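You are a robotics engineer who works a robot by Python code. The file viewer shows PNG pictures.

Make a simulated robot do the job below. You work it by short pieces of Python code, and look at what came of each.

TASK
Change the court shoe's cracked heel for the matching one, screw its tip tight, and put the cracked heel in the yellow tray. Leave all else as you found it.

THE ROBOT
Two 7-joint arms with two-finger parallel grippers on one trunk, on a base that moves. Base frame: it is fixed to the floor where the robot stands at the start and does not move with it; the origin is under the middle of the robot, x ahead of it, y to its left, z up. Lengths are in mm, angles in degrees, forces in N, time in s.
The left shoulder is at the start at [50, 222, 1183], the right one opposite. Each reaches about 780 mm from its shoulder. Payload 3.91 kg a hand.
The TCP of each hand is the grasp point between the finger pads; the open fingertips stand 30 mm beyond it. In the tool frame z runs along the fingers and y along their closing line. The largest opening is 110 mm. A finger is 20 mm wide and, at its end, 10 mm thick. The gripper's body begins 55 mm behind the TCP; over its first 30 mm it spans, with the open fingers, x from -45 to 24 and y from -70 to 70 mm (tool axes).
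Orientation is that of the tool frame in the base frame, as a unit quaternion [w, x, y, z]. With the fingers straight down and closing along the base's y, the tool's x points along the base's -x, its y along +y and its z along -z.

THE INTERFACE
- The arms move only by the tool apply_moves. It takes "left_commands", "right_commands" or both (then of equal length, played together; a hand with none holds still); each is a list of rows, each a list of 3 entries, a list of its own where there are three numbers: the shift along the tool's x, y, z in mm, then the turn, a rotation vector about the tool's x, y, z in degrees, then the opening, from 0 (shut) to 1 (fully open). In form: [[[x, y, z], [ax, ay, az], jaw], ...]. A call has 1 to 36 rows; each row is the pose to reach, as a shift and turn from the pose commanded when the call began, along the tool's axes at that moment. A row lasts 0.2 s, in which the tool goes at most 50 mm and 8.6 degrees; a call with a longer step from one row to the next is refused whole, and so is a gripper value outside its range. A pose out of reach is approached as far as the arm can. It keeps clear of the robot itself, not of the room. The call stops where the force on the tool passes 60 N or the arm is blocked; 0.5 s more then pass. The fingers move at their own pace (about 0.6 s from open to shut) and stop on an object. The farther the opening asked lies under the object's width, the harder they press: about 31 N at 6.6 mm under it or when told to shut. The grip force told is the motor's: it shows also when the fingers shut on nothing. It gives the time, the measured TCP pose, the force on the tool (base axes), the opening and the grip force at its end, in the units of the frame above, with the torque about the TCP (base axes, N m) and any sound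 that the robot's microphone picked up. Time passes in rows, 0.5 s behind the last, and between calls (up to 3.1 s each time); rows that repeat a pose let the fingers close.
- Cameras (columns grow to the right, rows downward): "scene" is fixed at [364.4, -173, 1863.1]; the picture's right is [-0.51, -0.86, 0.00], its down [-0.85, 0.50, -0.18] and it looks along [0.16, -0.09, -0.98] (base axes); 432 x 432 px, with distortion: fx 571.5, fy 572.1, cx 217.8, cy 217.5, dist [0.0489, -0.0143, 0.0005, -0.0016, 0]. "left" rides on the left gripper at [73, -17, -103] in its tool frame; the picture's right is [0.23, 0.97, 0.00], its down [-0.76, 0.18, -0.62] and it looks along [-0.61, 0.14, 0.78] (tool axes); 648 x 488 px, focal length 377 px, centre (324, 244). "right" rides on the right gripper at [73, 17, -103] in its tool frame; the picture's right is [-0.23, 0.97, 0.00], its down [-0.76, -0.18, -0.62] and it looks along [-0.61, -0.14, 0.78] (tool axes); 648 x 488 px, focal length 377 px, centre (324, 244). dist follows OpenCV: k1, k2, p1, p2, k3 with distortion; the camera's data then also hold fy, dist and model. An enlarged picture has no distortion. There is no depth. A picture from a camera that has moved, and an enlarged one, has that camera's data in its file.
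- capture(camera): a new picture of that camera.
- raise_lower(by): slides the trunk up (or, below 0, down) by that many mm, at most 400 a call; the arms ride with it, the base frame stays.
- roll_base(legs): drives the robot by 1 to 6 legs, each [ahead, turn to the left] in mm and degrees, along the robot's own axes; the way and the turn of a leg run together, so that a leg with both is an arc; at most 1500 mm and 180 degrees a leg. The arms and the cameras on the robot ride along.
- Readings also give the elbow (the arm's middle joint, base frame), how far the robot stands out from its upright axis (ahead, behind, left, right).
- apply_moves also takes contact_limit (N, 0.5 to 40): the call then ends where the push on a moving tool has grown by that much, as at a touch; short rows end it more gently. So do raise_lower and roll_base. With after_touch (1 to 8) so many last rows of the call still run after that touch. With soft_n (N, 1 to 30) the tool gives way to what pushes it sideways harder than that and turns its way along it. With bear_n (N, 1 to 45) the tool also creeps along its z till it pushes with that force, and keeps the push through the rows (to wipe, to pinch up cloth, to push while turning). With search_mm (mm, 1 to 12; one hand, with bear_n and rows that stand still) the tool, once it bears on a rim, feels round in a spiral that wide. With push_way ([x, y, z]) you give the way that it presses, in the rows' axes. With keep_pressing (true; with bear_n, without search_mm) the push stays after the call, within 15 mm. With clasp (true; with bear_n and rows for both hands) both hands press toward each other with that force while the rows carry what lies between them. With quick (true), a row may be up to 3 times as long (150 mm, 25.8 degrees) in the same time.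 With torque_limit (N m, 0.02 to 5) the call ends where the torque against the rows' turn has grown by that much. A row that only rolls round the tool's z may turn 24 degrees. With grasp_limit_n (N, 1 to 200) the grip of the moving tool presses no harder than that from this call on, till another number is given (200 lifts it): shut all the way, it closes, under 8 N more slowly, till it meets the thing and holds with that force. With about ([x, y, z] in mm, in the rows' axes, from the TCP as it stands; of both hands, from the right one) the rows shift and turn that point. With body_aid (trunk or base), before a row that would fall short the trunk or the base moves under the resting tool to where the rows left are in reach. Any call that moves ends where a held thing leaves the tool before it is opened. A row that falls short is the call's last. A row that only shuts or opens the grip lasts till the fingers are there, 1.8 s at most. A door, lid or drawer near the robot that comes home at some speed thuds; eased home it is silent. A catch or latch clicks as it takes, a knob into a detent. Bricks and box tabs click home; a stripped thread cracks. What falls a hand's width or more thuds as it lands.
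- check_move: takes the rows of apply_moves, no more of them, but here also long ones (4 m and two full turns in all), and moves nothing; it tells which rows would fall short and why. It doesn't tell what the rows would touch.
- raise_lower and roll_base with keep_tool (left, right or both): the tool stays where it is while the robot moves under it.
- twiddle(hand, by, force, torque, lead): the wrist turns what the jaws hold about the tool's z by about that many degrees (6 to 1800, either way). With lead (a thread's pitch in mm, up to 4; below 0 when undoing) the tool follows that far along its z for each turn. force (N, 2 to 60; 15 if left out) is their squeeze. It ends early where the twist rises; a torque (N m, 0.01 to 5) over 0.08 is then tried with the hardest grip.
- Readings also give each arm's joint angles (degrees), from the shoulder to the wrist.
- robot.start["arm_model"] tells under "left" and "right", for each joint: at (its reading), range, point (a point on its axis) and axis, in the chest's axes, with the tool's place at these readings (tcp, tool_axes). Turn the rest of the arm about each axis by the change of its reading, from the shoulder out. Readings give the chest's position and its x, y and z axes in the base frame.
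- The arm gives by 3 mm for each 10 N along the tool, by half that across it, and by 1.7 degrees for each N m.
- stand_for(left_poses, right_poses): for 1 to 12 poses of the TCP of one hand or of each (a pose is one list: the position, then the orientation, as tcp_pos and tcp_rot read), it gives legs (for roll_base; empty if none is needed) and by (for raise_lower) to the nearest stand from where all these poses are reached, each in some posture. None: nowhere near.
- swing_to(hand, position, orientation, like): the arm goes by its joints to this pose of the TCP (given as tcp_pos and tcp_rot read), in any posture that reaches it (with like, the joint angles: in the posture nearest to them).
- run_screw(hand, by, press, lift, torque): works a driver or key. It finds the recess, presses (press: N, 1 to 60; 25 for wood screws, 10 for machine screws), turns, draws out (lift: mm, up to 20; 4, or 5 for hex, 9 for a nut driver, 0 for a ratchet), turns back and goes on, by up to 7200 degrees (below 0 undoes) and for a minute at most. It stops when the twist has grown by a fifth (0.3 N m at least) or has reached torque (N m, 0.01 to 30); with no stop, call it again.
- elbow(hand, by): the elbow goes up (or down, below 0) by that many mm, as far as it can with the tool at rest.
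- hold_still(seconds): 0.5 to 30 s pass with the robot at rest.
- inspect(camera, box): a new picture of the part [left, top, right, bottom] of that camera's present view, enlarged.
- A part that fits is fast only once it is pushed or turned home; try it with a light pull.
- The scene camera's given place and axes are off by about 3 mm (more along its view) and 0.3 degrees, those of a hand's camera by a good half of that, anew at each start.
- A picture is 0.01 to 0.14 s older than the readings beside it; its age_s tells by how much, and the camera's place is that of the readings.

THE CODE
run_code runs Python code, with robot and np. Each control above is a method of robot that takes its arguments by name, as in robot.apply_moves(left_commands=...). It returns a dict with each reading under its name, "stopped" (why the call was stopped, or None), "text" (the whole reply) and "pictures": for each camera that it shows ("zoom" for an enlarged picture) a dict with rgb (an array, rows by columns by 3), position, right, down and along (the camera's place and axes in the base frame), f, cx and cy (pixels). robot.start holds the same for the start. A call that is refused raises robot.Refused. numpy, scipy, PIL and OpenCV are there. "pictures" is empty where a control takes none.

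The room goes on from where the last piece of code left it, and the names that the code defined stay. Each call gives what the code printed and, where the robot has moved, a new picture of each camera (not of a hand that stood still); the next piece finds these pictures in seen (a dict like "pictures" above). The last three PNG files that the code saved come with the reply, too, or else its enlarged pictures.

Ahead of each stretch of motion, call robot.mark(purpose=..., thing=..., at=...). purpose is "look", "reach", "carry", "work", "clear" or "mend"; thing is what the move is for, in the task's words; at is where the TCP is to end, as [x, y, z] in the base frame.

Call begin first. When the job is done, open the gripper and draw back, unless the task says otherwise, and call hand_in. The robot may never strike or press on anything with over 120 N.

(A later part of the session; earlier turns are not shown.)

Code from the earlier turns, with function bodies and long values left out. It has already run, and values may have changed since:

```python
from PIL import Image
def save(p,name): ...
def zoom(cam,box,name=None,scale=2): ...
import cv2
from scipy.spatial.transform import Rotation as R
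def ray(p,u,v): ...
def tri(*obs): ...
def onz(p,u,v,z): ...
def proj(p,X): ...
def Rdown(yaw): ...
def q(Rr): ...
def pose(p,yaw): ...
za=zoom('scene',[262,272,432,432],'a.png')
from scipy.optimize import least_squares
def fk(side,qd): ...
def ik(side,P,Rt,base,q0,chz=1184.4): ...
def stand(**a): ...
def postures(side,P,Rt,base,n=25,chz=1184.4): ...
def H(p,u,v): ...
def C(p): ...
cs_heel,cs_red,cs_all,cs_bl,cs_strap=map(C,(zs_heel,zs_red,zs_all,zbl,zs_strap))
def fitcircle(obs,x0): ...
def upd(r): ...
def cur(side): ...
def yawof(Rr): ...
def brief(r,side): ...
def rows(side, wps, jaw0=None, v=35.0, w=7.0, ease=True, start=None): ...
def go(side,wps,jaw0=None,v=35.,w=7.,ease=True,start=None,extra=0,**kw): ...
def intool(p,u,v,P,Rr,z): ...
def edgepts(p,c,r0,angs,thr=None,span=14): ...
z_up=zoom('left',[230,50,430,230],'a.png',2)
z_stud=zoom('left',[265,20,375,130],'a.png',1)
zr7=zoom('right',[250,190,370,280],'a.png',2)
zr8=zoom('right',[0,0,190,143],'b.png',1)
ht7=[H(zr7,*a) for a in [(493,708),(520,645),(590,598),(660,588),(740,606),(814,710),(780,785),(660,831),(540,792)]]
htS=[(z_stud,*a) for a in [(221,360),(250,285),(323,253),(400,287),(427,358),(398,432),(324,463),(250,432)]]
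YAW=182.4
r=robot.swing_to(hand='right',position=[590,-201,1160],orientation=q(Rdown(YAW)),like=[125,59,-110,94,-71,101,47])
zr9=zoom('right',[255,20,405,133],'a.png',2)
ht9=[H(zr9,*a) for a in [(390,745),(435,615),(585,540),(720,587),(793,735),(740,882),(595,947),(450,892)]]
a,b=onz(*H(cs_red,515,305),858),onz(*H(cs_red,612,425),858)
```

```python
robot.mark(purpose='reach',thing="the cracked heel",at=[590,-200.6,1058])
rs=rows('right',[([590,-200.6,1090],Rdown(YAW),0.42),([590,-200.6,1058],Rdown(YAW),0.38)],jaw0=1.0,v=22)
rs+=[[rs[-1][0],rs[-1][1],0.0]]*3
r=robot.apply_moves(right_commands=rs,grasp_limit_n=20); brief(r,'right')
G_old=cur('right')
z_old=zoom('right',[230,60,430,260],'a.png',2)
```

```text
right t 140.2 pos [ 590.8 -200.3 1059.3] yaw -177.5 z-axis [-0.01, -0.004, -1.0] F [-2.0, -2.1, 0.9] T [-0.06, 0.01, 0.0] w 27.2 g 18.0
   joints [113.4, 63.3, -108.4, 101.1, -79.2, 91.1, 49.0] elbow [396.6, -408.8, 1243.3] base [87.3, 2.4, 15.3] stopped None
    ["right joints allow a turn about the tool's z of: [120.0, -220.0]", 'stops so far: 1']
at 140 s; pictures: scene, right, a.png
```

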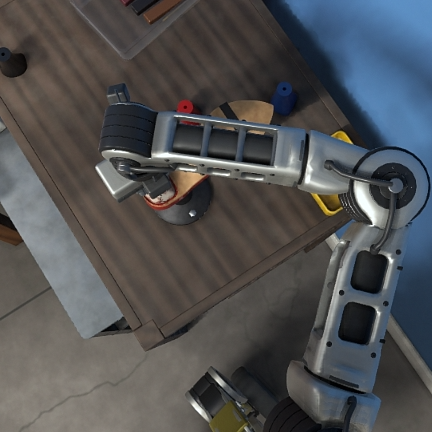

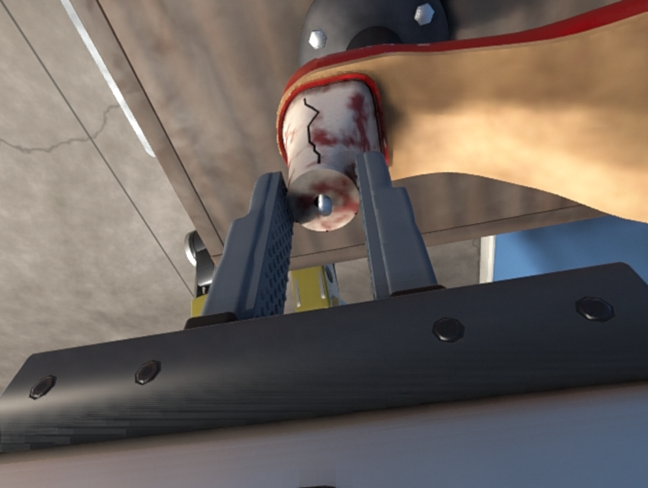

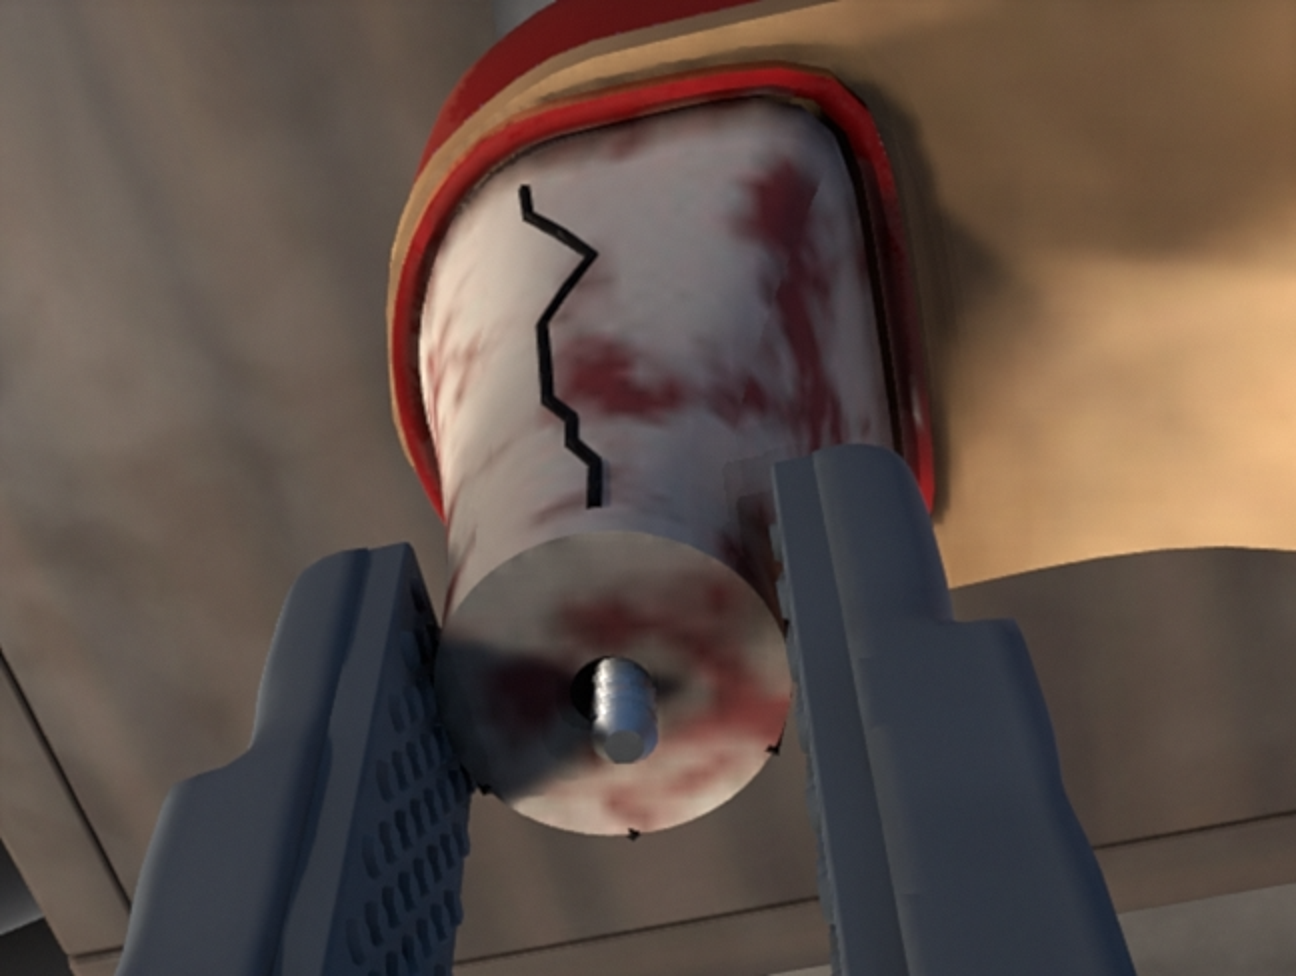

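```python
robot.mark(purpose='carry',thing="the cracked heel",at=[590.6,-201,1142])
P,Rr=cur('right')
rs=[[Rr.inv().apply([-0.2,-0.6,d]).tolist(),[0,0,0],0] for d in (3,7,12,17,22,27,32,37,42,47,52,57,62,67,72,77,82)]
r=robot.apply_moves(right_commands=rs,contact_limit=15); brief(r,'right')
G_oldup=cur('right')
z_oldup=zoom('right',[230,20,430,260],'a.png',2)
```

```text
right t 144.0 pos [ 588.4 -200.2 1140.2] yaw -177.5 z-axis [-0.01, -0.002, -1.0] F [-0.1, 0.0, 0.0] T [0.02, 0.02, 0.0] w 27.2 g 18.4
   joints [121.3, 60.6, -104.7, 96.2, -73.4, 101.4, 48.0] elbow [398.9, -404.3, 1269.3] base [87.3, 2.4, 15.3] stopped None
    ["right joints allow a turn about the tool's z of: [120.0, -220.0]", 'stops so far: 1']
at 144 s; pictures: scene, right, a.png
```

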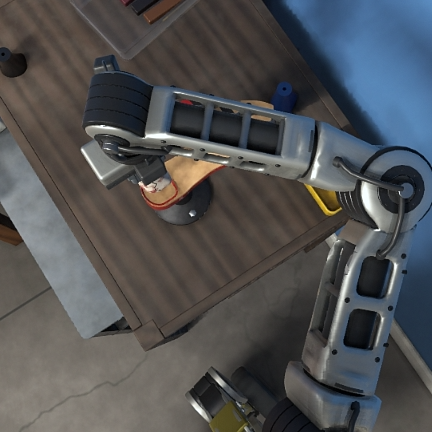

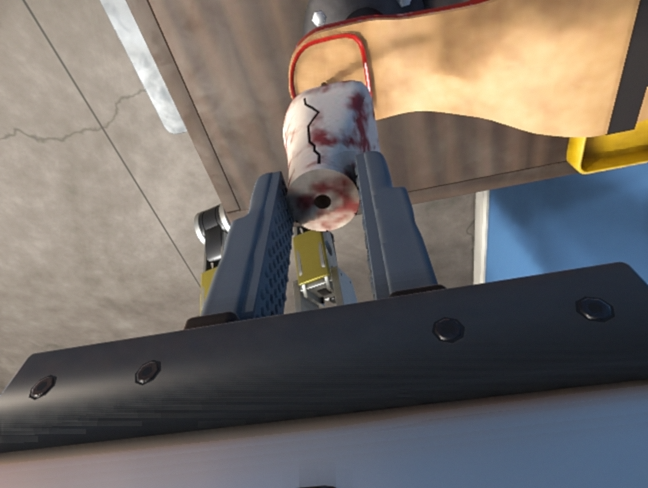

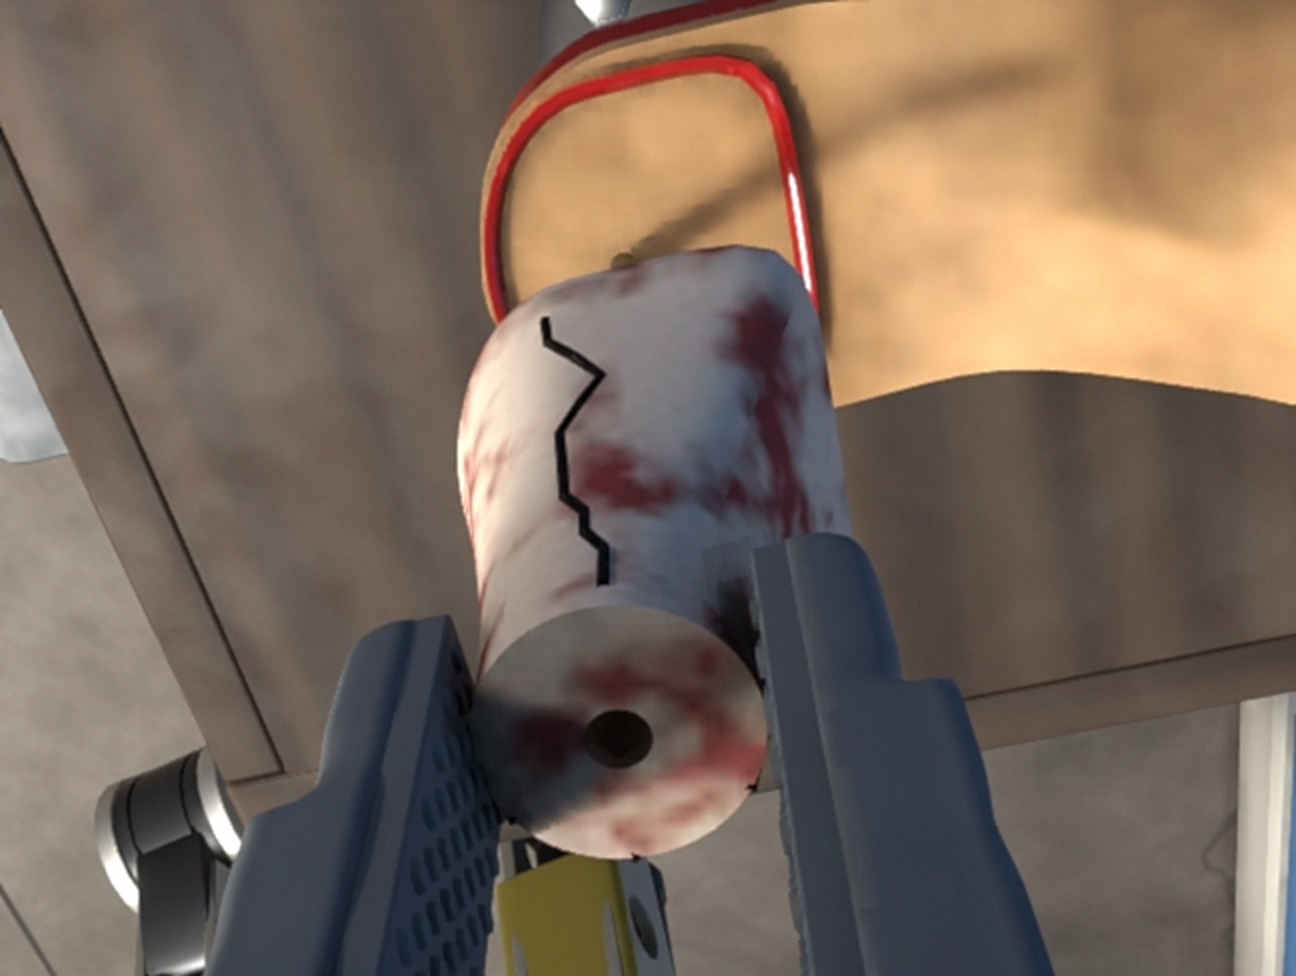

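```python
wps=[([518,-295,1140],Rdown(YAW),0),([484,-435,1060],Rdown(YAW),0),([479,-484,990],Rdown(YAW),0),([479,-484,948],Rdown(YAW),0)]
print(robot.check_move(right_commands=rows('right',wps))['text'])
robot.mark(purpose='carry',thing="the cracked heel",at=[479,-484,932])
r=go('right',wps,v=32)
z_tray=zoom('right',[180,0,480,260],'a.png',1)
```

```text
every row is in reach
right t 147.9 pos [ 482.6 -484.5  946.6] yaw -177.5 z-axis [0.002, 0.002, -1.0] F [-0.1, -0.1, -0.2] T [0.03, 0.01, 0.0] w 27.2 g 18.3
   joints [110.0, 110.4, -112.9, 100.1, -97.4, 87.2, 3.9] elbow [191.6, -496.3, 1153.6] base [87.3, 2.4, 15.3] stopped None
    ["right joints allow a turn about the tool's z of: [170.0, -170.0]", 'stops so far: 1']
at 148 s; pictures: scene, right, a.png
```

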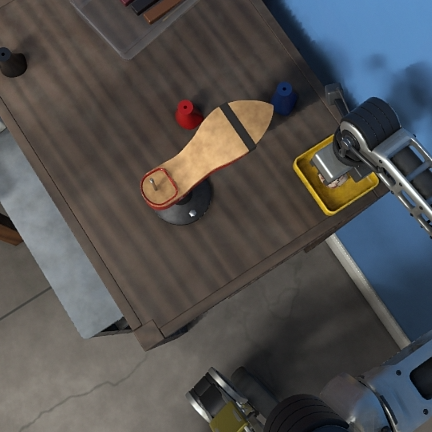

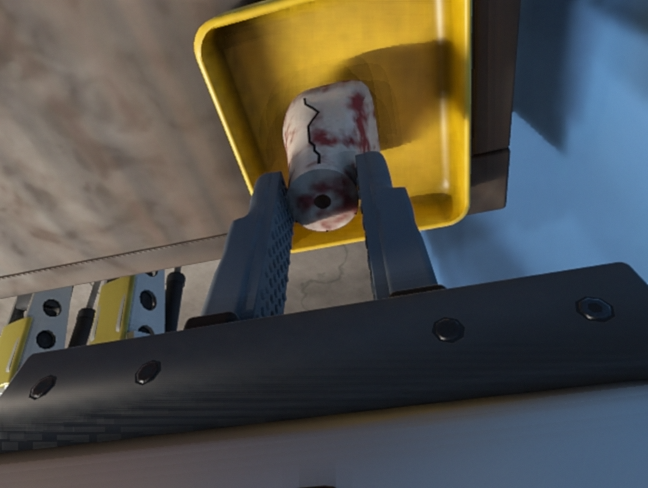

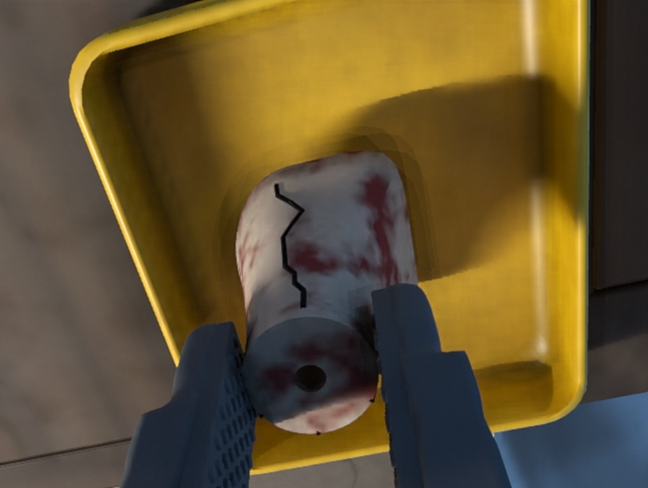

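```python
r=robot.apply_moves(right_commands=[[[0,0,d],[0,0,0],0] for d in (4,8,11,13,15,17,19,21,23)],contact_limit=3); brief(r,'right')
zs_seat=C(zoom('scene',[124,152,196,224],'a.png'))
zs_red2=C(zoom('scene',[152,80,224,152],'b.png'))
```

```text
right t 150.2 pos [ 482.5 -483.5  927.4] yaw -177.5 z-axis [0.002, 0.002, -1.0] F [0.1, 0.1, 0.1] T [-0.03, -0.03, 0.01] w 27.2 g 17.7
   joints [108.6, 109.6, -115.6, 99.2, -97.3, 82.9, 4.1] elbow [196.8, -496.6, 1153.4] base [87.3, 2.4, 15.3] stopped stopped in row 9 (right hand): the force on the tool changed by as much as was asked; the commanded pose now lies on the row's line, as far along as the tool got
    ["right joints allow a turn about the tool's z of: [170.0, -170.0]", 'stops so far: 1', "stopped in row 9 (right hand): the force on the tool changed by as much as was asked; the commanded pose now lies on the row's line, as far along as the tool got"]
at 150 s; pictures: scene, right, a.png, b.png
```

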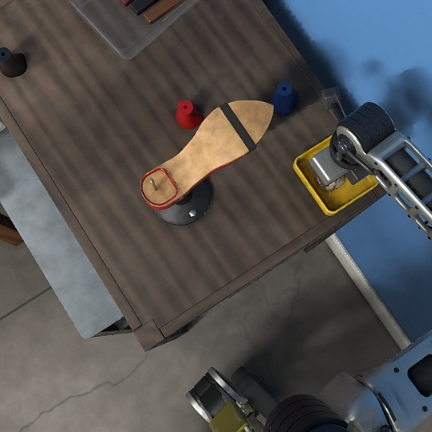

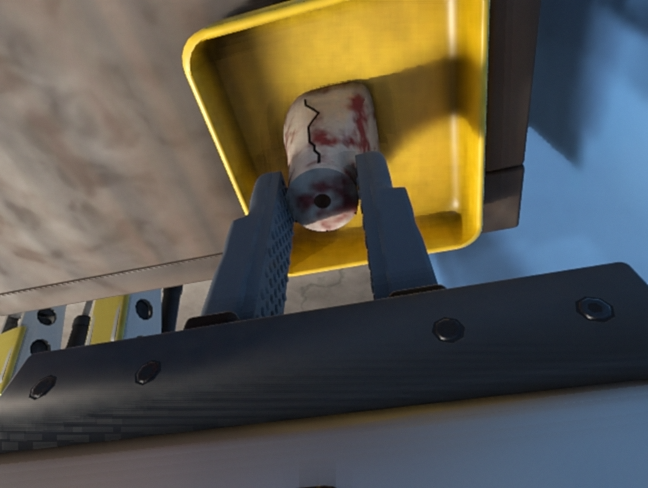

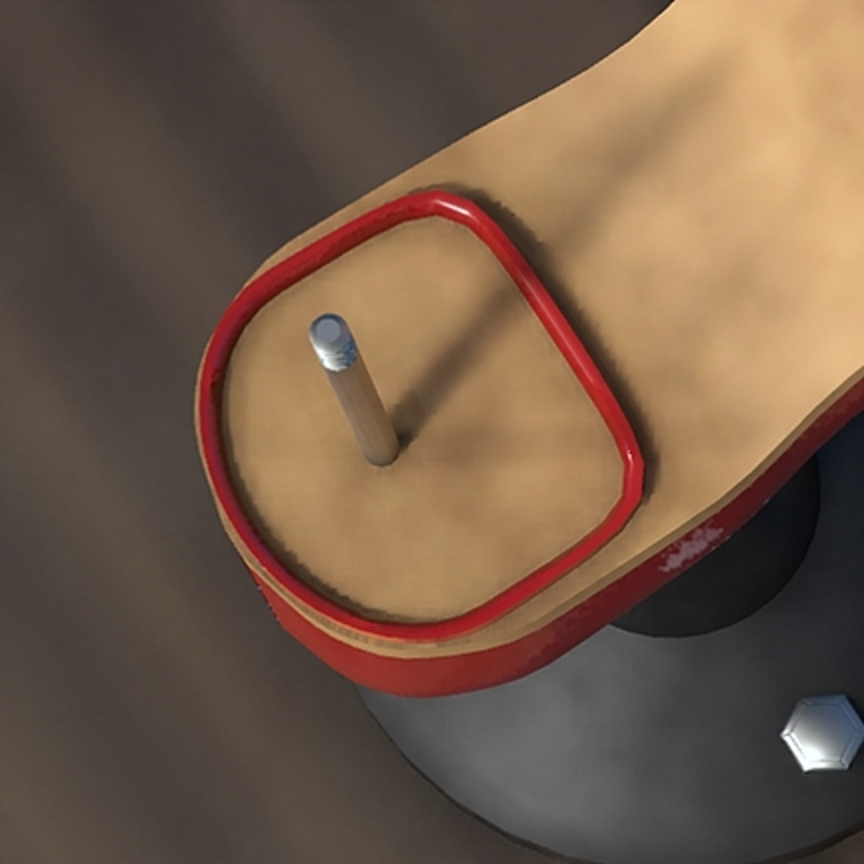

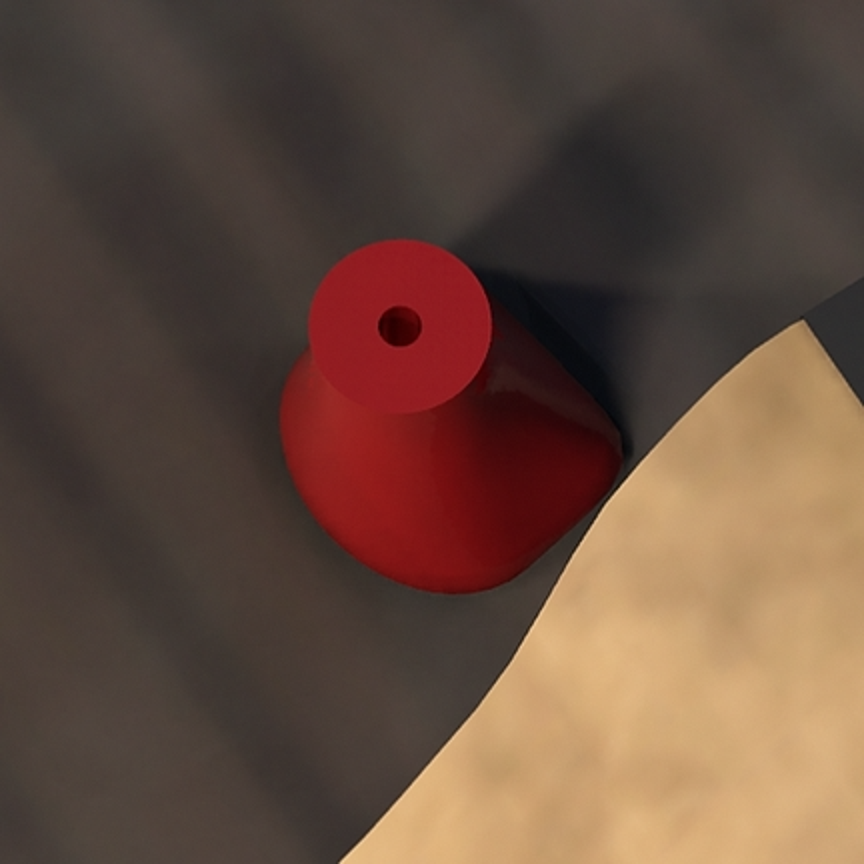

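```python
from scipy import ndimage as ndi
import matplotlib; matplotlib.use('Agg'); import matplotlib.pyplot as plt
def redmask(p,t=1.9):
    im=p['rgb'].astype(float); return (im[...,0]>t*im[...,1]+4)&(im[...,0]>t*im[...,2]*0.8+4)
m=redmask(zs_seat,2.2); lab,n=ndi.label(~m); inner=(lab==lab[230,230])
inner=ndi.binary_fill_holes(ndi.binary_opening(inner,iterations=2))
cn=max(cv2.findContours(inner.astype(np.uint8),cv2.RETR_EXTERNAL,cv2.CHAIN_APPROX_NONE)[0],key=len)[:,0]
seat=np.array([onz(zs_seat,u,v,990)[:2] for u,v in cn])-onz(*H(zs_seat,329,331),1052)[:2]
m=redmask(zs_red2,1.6); lab,n=ndi.label(m); mm=ndi.binary_fill_holes(lab==lab[250,220])
cn2=max(cv2.findContours(mm.astype(np.uint8),cv2.RETR_EXTERNAL,cv2.CHAIN_APPROX_NONE)[0],key=len)[:,0]
redo=np.array([onz(zs_red2,u,v,857)[:2] for u,v in cn2])-onz(*H(zs_red2,400,326),910.5)[:2]
plt.figure(figsize=(8,8));plt.plot(*seat.T,'k');plt.plot(*redo.T,'r');plt.axis('equal');plt.grid();plt.savefig('a.png');plt.close()
print(onz(*H(zs_seat,329,331),1052),onz(*H(zs_seat,381,448),988),onz(*H(zs_red2,400,326),910.5))
```

```text
Traceback (most recent call last):
  File "code35", line 3, in <module>
    import matplotlib; matplotlib.use('Agg'); import matplotlib.pyplot as plt
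    ^^^^^^^^^^^^^^^^^
ModuleNotFoundError: No module named 'matplotlib'
at 150 s; pictures: none, as the robot has not moved
```

```python
def plot(curves,name,sc=12,N=900):
    im=np.full((N,N,3),255,np.uint8)
    for g in range(-40,41,10):
        cv2.line(im,(N//2+g*sc,0),(N//2+g*sc,N),(220,220,220),1);cv2.line(im,(0,N//2+g*sc),(N,N//2+g*sc),(220,220,220),1)
    for c,col in curves:
        for x,y in c: cv2.circle(im,(int(N/2+x*sc),int(N/2-y*sc)),1,col,-1)
    Image.fromarray(im).save(name)
def redmask(p,t=1.9):
    im=p['rgb'].astype(float); return (im[...,0]>t*im[...,1]+4)&(im[...,0]>t*im[...,2]*0.8+4)
m=redmask(zs_seat,2.2); lab,n=ndi.label(~m); inner=(lab==lab[230,230])
inner=ndi.binary_fill_holes(ndi.binary_opening(inner,iterations=2))
cn=max(cv2.findContours(inner.astype(np.uint8),cv2.RETR_EXTERNAL,cv2.CHAIN_APPROX_NONE)[0],key=len)[:,0]
seat=np.array([onz(zs_seat,u,v,990)[:2] for u,v in cn])-onz(*H(zs_seat,329,331),1052)[:2]
m=redmask(zs_red2,1.5); lab,n=ndi.label(m); mm=ndi.binary_fill_holes(lab==lab[250,220])
cn2=max(cv2.findContours(mm.astype(np.uint8),cv2.RETR_EXTERNAL,cv2.CHAIN_APPROX_NONE)[0],key=len)[:,0]
redo=np.array([onz(zs_red2,u,v,857)[:2] for u,v in cn2])-onz(*H(zs_red2,400,326),910.5)[:2]
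plot([(seat,(0,0,0)),(redo,(255,0,0))],'a.png')
print(onz(*H(zs_seat,329,331),1052),onz(*H(zs_seat,381,448),988),onz(*H(zs_red2,400,326),910.5))
```

```text
[ 588.89 -201.61 1052.  ] [ 589.46 -201.76  988.  ] [ 711.47 -321.8   910.5 ]
at 150 s; pictures: a.png
```

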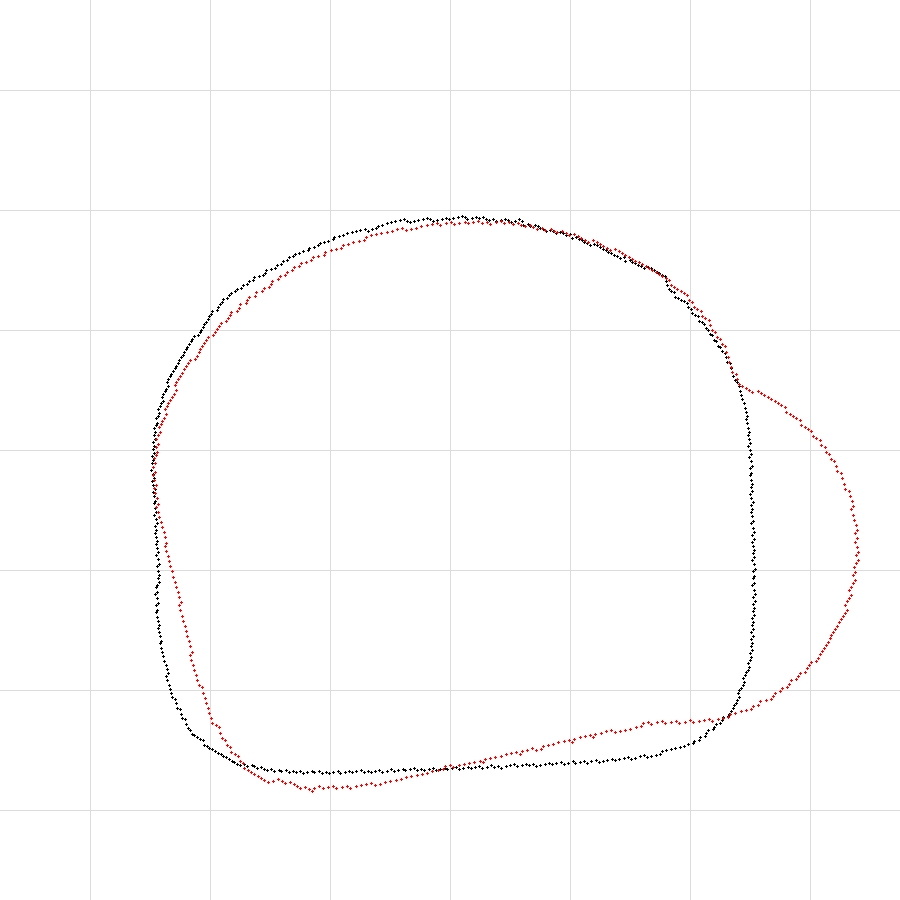

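```python
from scipy.spatial import cKDTree
ro=redo[(redo[:,0]<14)|(redo[:,1]>8)]
T=cKDTree(seat)
def f(x):
    c,s=np.cos(np.radians(x[0])),np.sin(np.radians(x[0])); p=(ro-x[1:3])@np.array([[c,-s],[s,c]])*x[3]
    return T.query(p)[0]
best=min((least_squares(f,[a,0,0,1],loss='soft_l1',f_scale=0.3,diff_step=None,x_scale=[1,1,1,.01]) for a in (6,9,12)),key=lambda s:s.cost);print(best.x,np.abs(best.fun).mean())
for z in (1260,1290,1320):
    print(z,[np.round(onz(*H(C(za),*a),z)-[290.1,-279.9,1202.5]) for a in [(220,195),(365,115),(115,400),(260,610),(100,390)]])
```

```text
[ 9.51 -0.34 -0.03  1.02] 0.20319813835599637
1260 [array([44., 13., 58.]), array([ 42., -22.,  58.]), array([20., 53., 58.]), array([-29.,  50.,  58.]), array([23., 54., 58.])]
1290 [array([45., 17., 88.]), array([ 44., -15.,  88.]), array([23., 55., 88.]), array([-24.,  52.,  88.]), array([26., 57., 88.])]
1320 [array([ 47.,  22., 118.]), array([ 46.,  -9., 118.]), array([ 26.,  58., 118.]), array([-19.,  55., 118.]), array([ 28.,  59., 118.])]
at 150 s; pictures: none, as the robot has not moved
```

```python
YR=YAW+9.5
robot.mark(purpose='clear',thing="the cracked heel",at=[482,-484,980])
r=robot.apply_moves(right_commands=[[[0,0,0],[0,0,0],0.42],[[0,0,-4],[0,0,0],0.42],[[0,0,-20],[0,0,0],0.42],[[0,0,-50],[0,0,0],0.42]]); brief(r,'right')
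wps=[([505,-458,1080],Rdown(YAW+2),0.42),([575,-400,1122],Rdown(YAW+4),0.42),([675,-338,1122],Rdown(YAW+7),0.42),([712,-321,1075],Rdown(YR),0.42),([712.5,-320.8,972],Rdown(YR),0.42)]
ck=robot.check_move(right_commands=rows('right',wps))['text']; print(ck)
if ck.startswith('every'):
    robot.mark(purpose='reach',thing="the matching red heel",at=[712.5,-321,972])
    r=go('right',wps,v=34)
    z_red=zoom('right',[230,40,430,220],'a.png',2)
```

```text
right t 151.7 pos [ 480.6 -483.1  978.5] yaw -177.5 z-axis [0.002, 0.002, -1.0] F [0.5, 0.1, 0.6] T [-0.02, -0.03, -0.02] w 46.2 g 0.1
   joints [108.3, 110.6, -105.8, 101.3, -95.9, 92.4, 4.2] elbow [191.8, -499.4, 1157.6] base [87.3, 2.4, 15.3] stopped None
    ["right joints allow a turn about the tool's z of: [170.0, -170.0]", 'stops so far: 1']
every row is in reach
right t 155.8 pos [ 713.7 -320.   972.2] yaw -168.1 z-axis [0.004, 0.0, -1.0] F [0.2, 0.8, 0.9] T [0.01, -0.01, 0.03] w 46.2 g 0.2
   joints [91.7, 56.2, -99.0, 57.3, -85.2, 83.9, 4.1] elbow [433.5, -383.7, 1191.4] base [87.3, 2.4, 15.3] stopped None
    ["right joints allow a turn about the tool's z of: [170.0, -170.0]", 'stops so far: 1']
at 156 s; pictures: scene, right, a.png
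```

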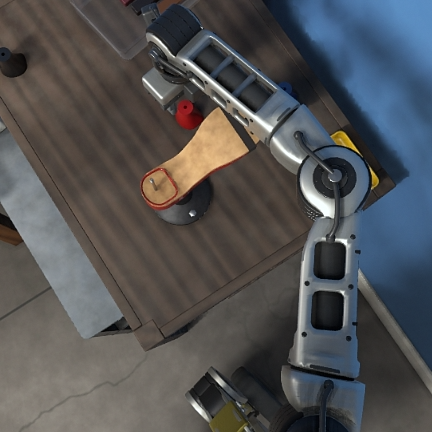

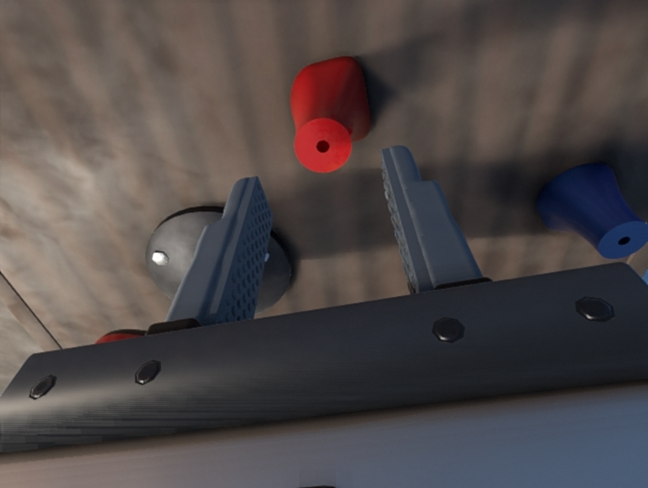

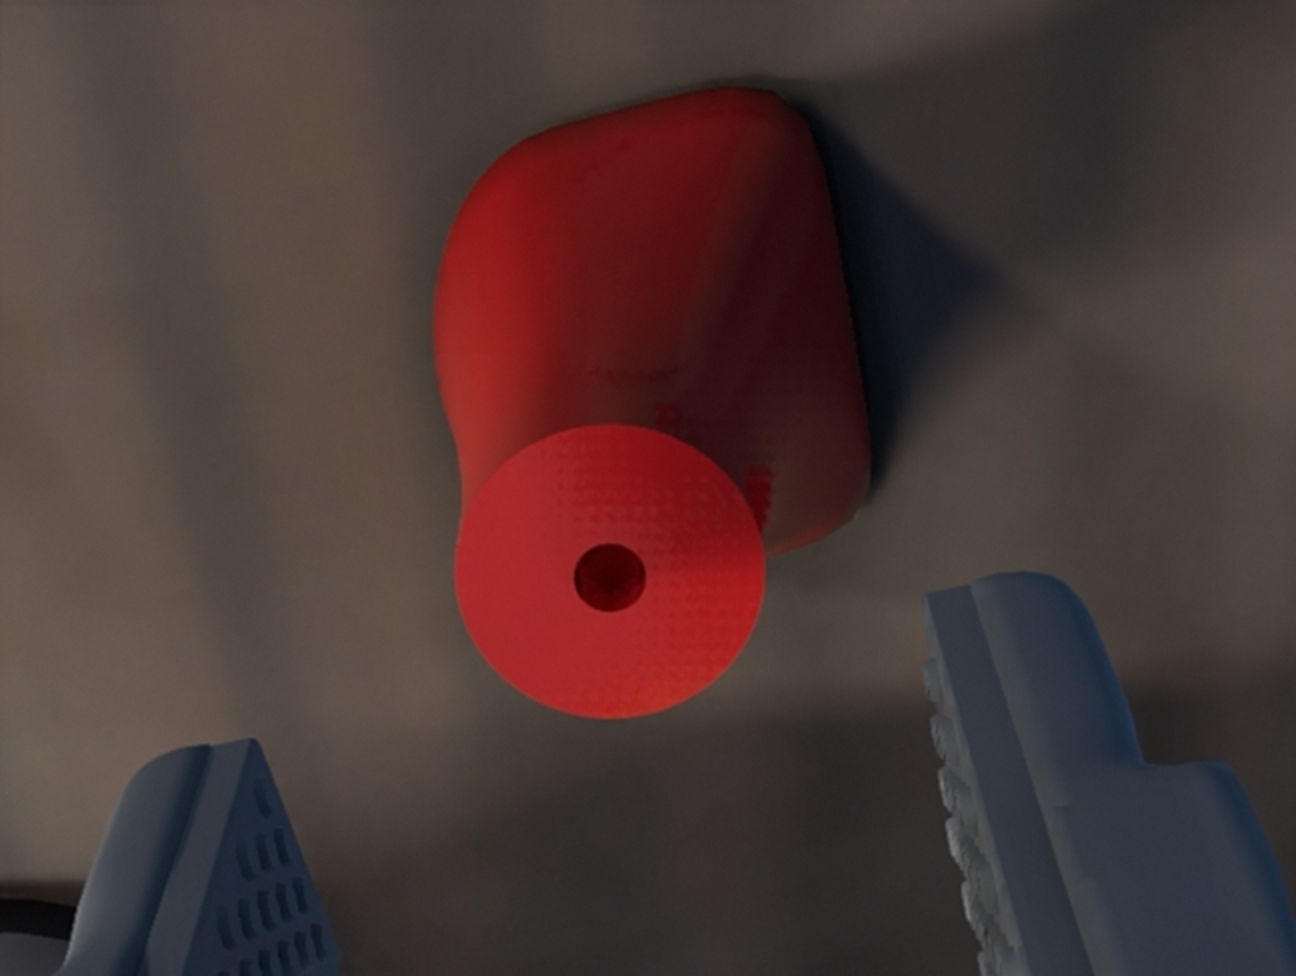

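```python
def toolcam(p,side='right'):
    s=1 if side=='right' else -1
    p=dict(p); al=np.array([-0.6077,-0.1425*s,0.7813]); rt=np.array([-0.2285*s,0.9735,0]); al/=np.linalg.norm(al); rt-=al*(rt@al); rt/=np.linalg.norm(rt)
    p.update(position=np.array([73,17*s,-103.]),along=al,right=rt,down=np.cross(al,rt)); return p
def circ_tool(p,pts,rad,z0,side='right'):
    t=toolcam(p,side)
    def f(x): return [np.hypot(*(onz(*H(t,*a),x[2])[:2]-x[:2]))-rad for a in pts]
    s=least_squares(f,[0,0,z0]); return s.x,np.abs(s.fun).max()
old=[(436,680),(470,592),(540,542),(610,531),(700,552),(770,615),(792,690),(745,780),(620,835),(520,808)]
print('old',circ_tool(z_old,old,13.3,15), onz(*H(toolcam(z_old),613,689),15))
red=[(455,575),(490,478),(550,435),(612,424),(690,447),(745,505),(766,570),(725,672),(615,719),(510,682)]
c,e=circ_tool(z_red,red,13.3,60); print('red',c,e,onz(*H(toolcam(z_red),610,577),c[2]))
P,Rr=cur('right'); print(P+Rr.apply(c))
t=toolcam(z_red); a,b=onz(*H(t,822,170),c[2]+54),onz(*H(t,868,440),c[2]+54); print(a,b,np.degrees(np.arctan2(a[1]-b[1],a[0]-b[0])))
t=toolcam(z_oldup); a,b=onz(*H(t,815,310),15+54),onz(*H(t,848,510),15+54); print(a,b,np.degrees(np.arctan2(a[1]-b[1],a[0]-b[0])))
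```

```text
old (array([ 0.83, -0.42, 14.96]), np.float64(0.22734333418965313)) [ 0.97 -0.38 15.  ]
red [ 1.05 -0.39 62.14] 0.22813548373027004 [ 1.2  -0.35 62.14]
[ 714.9  -319.38  910.07]
[ 15.04  24.68 116.14] [-13.31  24.95 116.14] -0.5474297675629325
[16.38 25.17 69.  ] [-7.46 25.44 69.  ] -0.6700170409250307
at 156 s; pictures: none, as the robot has not moved
```

```python
robot.mark(purpose='reach',thing="the matching red heel",at=[714,-320,925])
rs=[[[0.2*d/47.2,0,d],[0,0,0],j] for d,j in ((10,0.41),(24,0.39),(37,0.37),(44,0.35),(47.2,0.34),(47.2,0.34))]
rs+=[[rs[-1][0],[0,0,0],0.0]]*3
r=robot.apply_moves(right_commands=rs,grasp_limit_n=25); brief(r,'right')
G_new=cur('right')
z_new=zoom('right',[230,60,430,260],'a.png',2)
```

```text
right t 158.1 pos [ 714.2 -322.3  925.4] yaw -168.1 z-axis [0.002, 0.0, -1.0] F [0.2, 0.5, 0.3] T [-0.03, 0.02, -0.03] w 26.8 g 24.2
   joints [85.8, 54.8, -99.1, 54.7, -84.8, 78.3, 3.0] elbow [437.1, -379.5, 1169.9] base [87.3, 2.4, 15.3] stopped None
    ["right joints allow a turn about the tool's z of: [170.0, -170.0]", 'stops so far: 1']
at 158 s; pictures: scene, right, a.png
```

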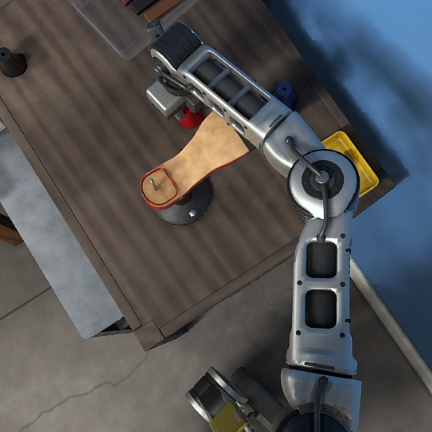

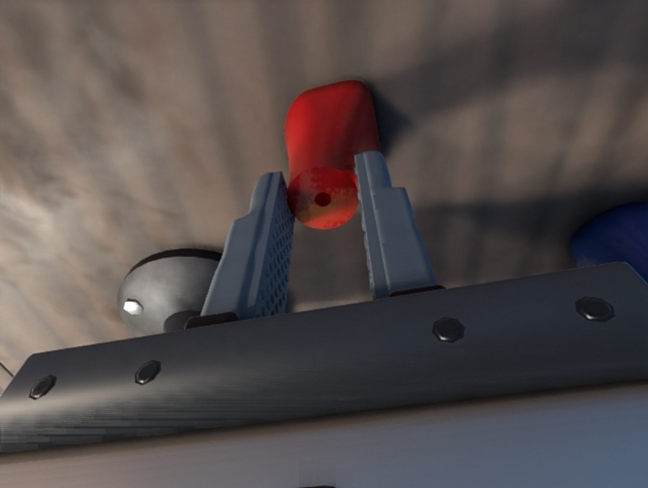

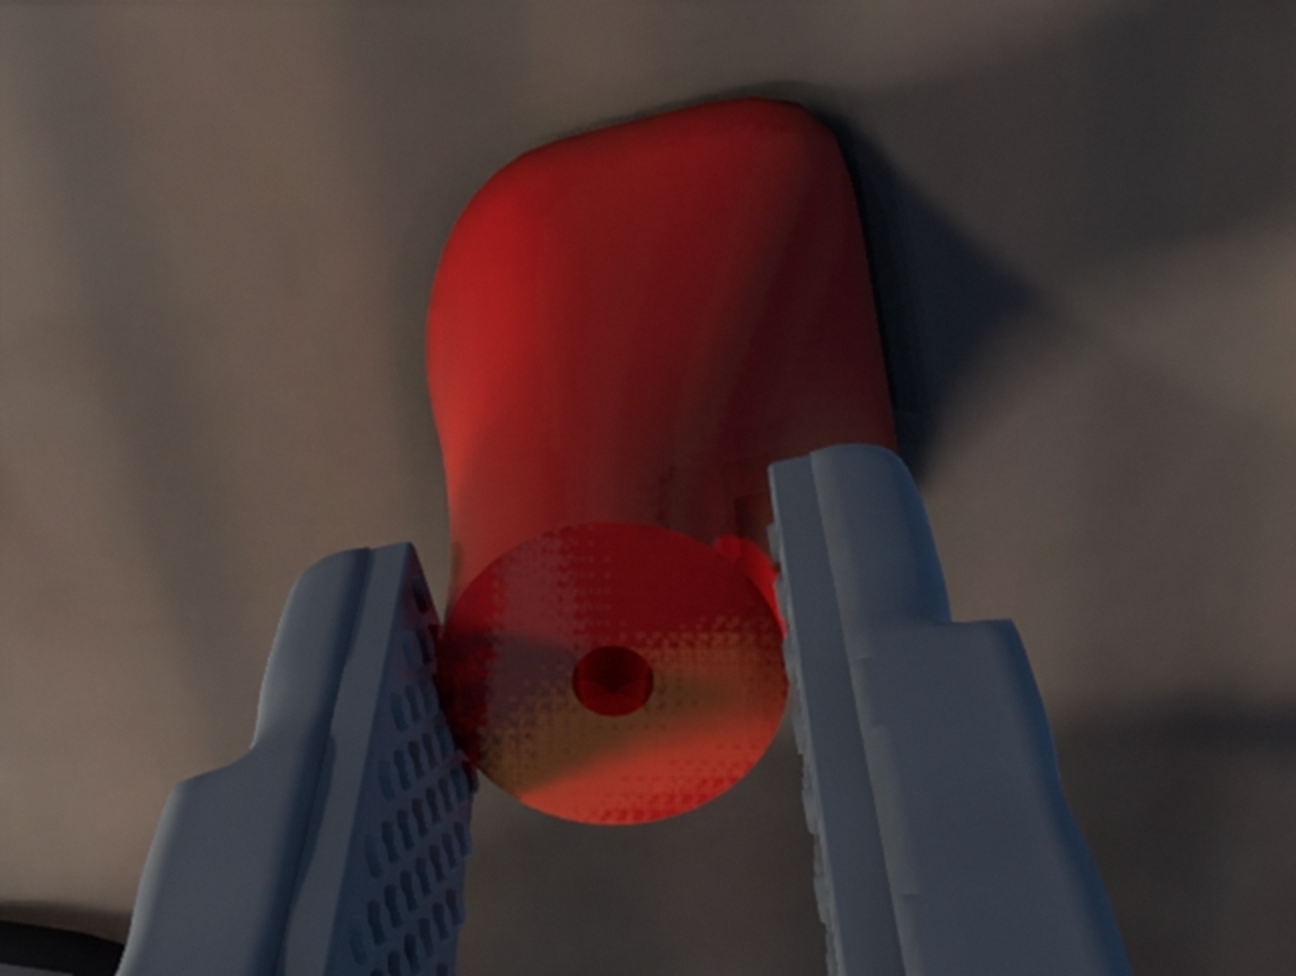

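```python
wps=[([714,-320,1030],Rdown(YR),0),([700,-292,1108],Rdown(YAW+6),0),([645,-235,1142],Rdown(YAW+2),0),([589.6,-200.4,1140],Rdown(YAW),0)]
ck=robot.check_move(right_commands=rows('right',wps))['text']; print(ck)
if ck.startswith('every'):
    robot.mark(purpose='carry',thing="the matching red heel",at=[590,-200.5,1140])
    r=go('right',wps,v=30)
    z_newup=zoom('right',[230,20,430,260],'a.png',2)
    im=(0.5*z_newup['rgb']+0.5*z_oldup['rgb']).astype(np.uint8); Image.fromarray(im).resize((1296,976),Image.BICUBIC).save('b.png')
```

```text
every row is in reach
right t 161.6 pos [ 586.2 -200.3 1139.2] yaw -177.4 z-axis [0.004, 0.002, -1.0] F [0.0, 0.1, -0.5] T [0.03, 0.02, 0.02] w 26.8 g 24.4
   joints [113.2, 61.8, -93.8, 97.0, -76.9, 105.0, 49.3] elbow [402.2, -407.8, 1248.4] base [87.3, 2.4, 15.3] stopped None
    ["right joints allow a turn about the tool's z of: [120.0, -220.0]", 'stops so far: 1']
at 162 s; pictures: scene, right, a.png, b.png
```

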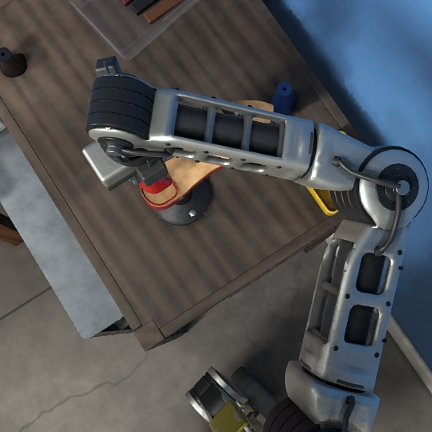

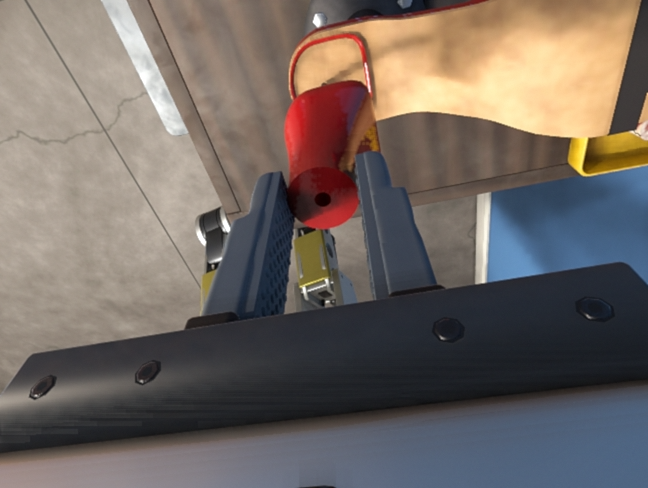

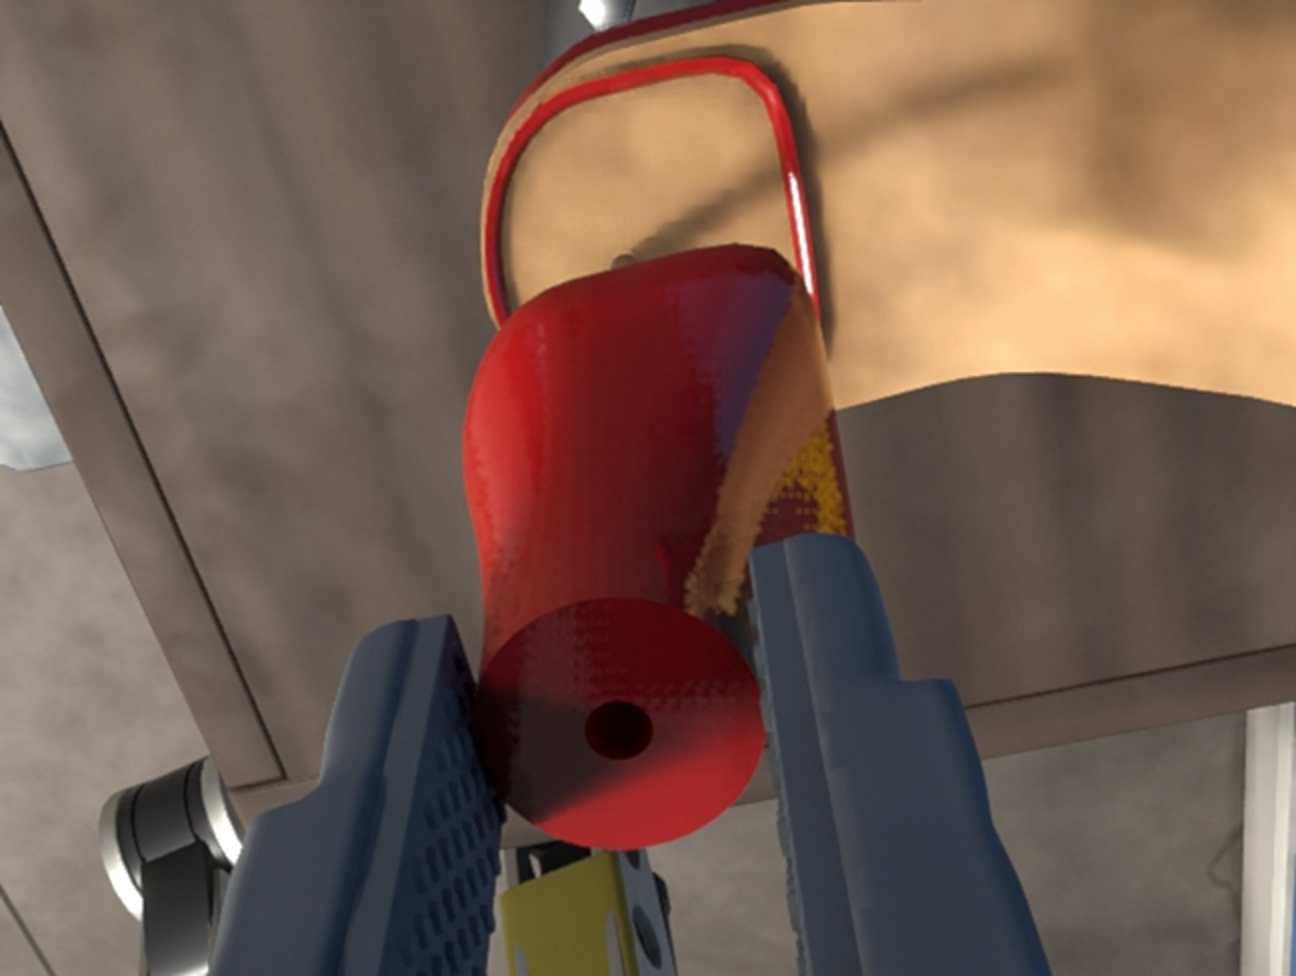

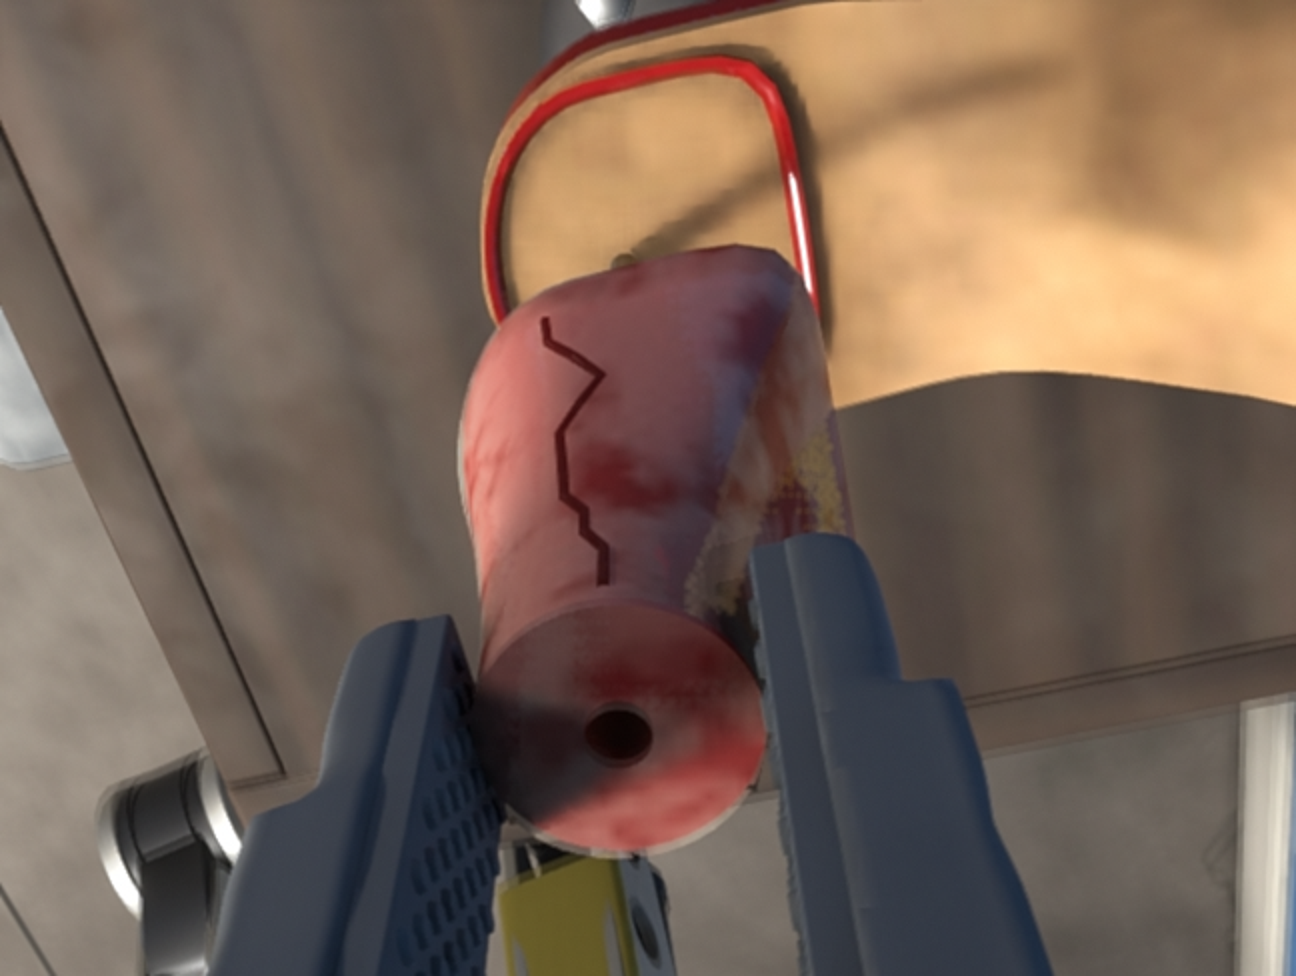

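```python
def gray(p): return cv2.GaussianBlur(cv2.cvtColor(p['rgb'],cv2.COLOR_RGB2GRAY).astype(np.float32),(0,0),0.8)
def shift(pa,pb,u,v,h=14,ch=None):
    a,b=(gray(pa),gray(pb)) if ch is None else (ch(pa),ch(pb))
    u,v=int(u/2),int(v/2); t=a[max(v-h,0):v+h,max(u-h,0):u+h]
    M=np.array([[1,0,max(u-h,0)],[0,1,max(v-h,0)]],np.float32)
    cc,M=cv2.findTransformECC(t,b,M,cv2.MOTION_TRANSLATION,(3,100,1e-5),None,1)
    return np.array([M[0,2]-max(u-h,0),M[1,2]-max(v-h,0)]),cc
feats=[(745,70,990),(535,120,990),(600,15,872),(1010,375,1020),(230,785,854),(275,775,854),(50,455,800),(120,800,450),(1260,700,700),(1060,70,1020)]
obs=[]
for u,v,z in feats:
    try:
        d,cc=shift(z_oldup,z_newup,u,v,18); print((u,v),d,round(cc,3)); obs.append((u,v,z,d,cc))
    except Exception as e: print(u,v,'fail')
use=[o for o in obs if (o[0],o[1]) in [(745,70),(535,120),(600,15),(230,785),(275,775),(120,800),(50,455)]]
Po,Ro=G_oldup; t=toolcam(z_oldup)
Xs=[Ro.inv().apply(onz(*H(z_oldup,u,v),z)-Po) for u,v,z,d,cc in use]
def f(x): return np.r_[np.concatenate([proj(t,R.from_rotvec(np.radians(x[3:])).apply(X)+x[:3])-proj(t,X)-o[3] for X,o in zip(Xs,use)]),0.1*x[:3],0.1*x[3:]]
s=least_squares(f,np.zeros(6)); print(s.x,s.fun)
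stud=np.array([0.8,0,88]); print('stud moved in tool by',R.from_rotvec(np.radians(s.x[3:])).apply(stud)+s.x[:3]-stud)
```

```text
(745, 70) [0.47 0.52] 0.997
(535, 120) [0.37 0.3 ] 0.992
(600, 15) [1.08 1.5 ] 0.986
(1010, 375) [1.67 1.13] 1.0
(230, 785) [1.86 3.6 ] 0.991
(275, 775) [0.78 2.61] 0.927
(50, 455) [2.29 3.8 ] 0.998
(120, 800) [2.11 4.15] 1.0
(1260, 700) [3.41 4.17] 0.978
(1060, 70) [0.13 1.02] 0.99
[ 0.94  0.12 -0.86 -0.04 -0.36 -0.18] [ 0.11 -0.43  0.    0.2  -0.11  0.64 -0.32 -0.46  0.76  0.49 -0.6  -0.43
  0.23 -0.05  0.09  0.01 -0.09 -0.   -0.04 -0.02]
stud moved in tool by [ 0.38  0.18 -0.85]
at 162 s; pictures: none, as the robot has not moved
```

```python
robot.mark(purpose='carry',thing="the matching red heel",at=[590,-200.5,1057])
ds=[5,10,13,16,18,20,22,25,29,34,39,44,49,54,59,64,69,73,76,78,80,82,84,85]
rs=[[[0.4+0.6*max(0,d-20)/65,-0.3,d],[0,0,0],0] for d in ds]
r=robot.apply_moves(right_commands=rs,contact_limit=6); brief(r,'right')
z_seated=zoom('right',[230,60,430,260],'a.png',2)
im=(0.5*z_seated['rgb']+0.5*z_old['rgb']).astype(np.uint8); Image.fromarray(im).resize((1296,976),Image.BICUBIC).save('b.png')
```

```text
right t 166.7 pos [ 590.4 -199.  1059.9] yaw -177.8 z-axis [0.002, 0.0, -1.0] F [-0.2, -1.5, 0.3] T [-0.01, 0.0, -0.01] w 26.8 g 24.4
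   joints [104.3, 64.6, -96.5, 101.7, -82.8, 95.0, 50.1] elbow [397.8, -413.8, 1223.1] base [87.3, 2.4, 15.3] stopped stopped in row 23 (right hand): the force on the tool changed by as much as was asked; the commanded pose now lies on the row's line, as far along as the tool got
    ["right joints allow a turn about the tool's z of: [120.0, -220.0]", 'stops so far: 1', "stopped in row 23 (right hand): the force on the tool changed by as much as was asked; the commanded pose now lies on the row's line, as far along as the tool got"]
at 167 s; pictures: scene, right, a.png, b.png
```

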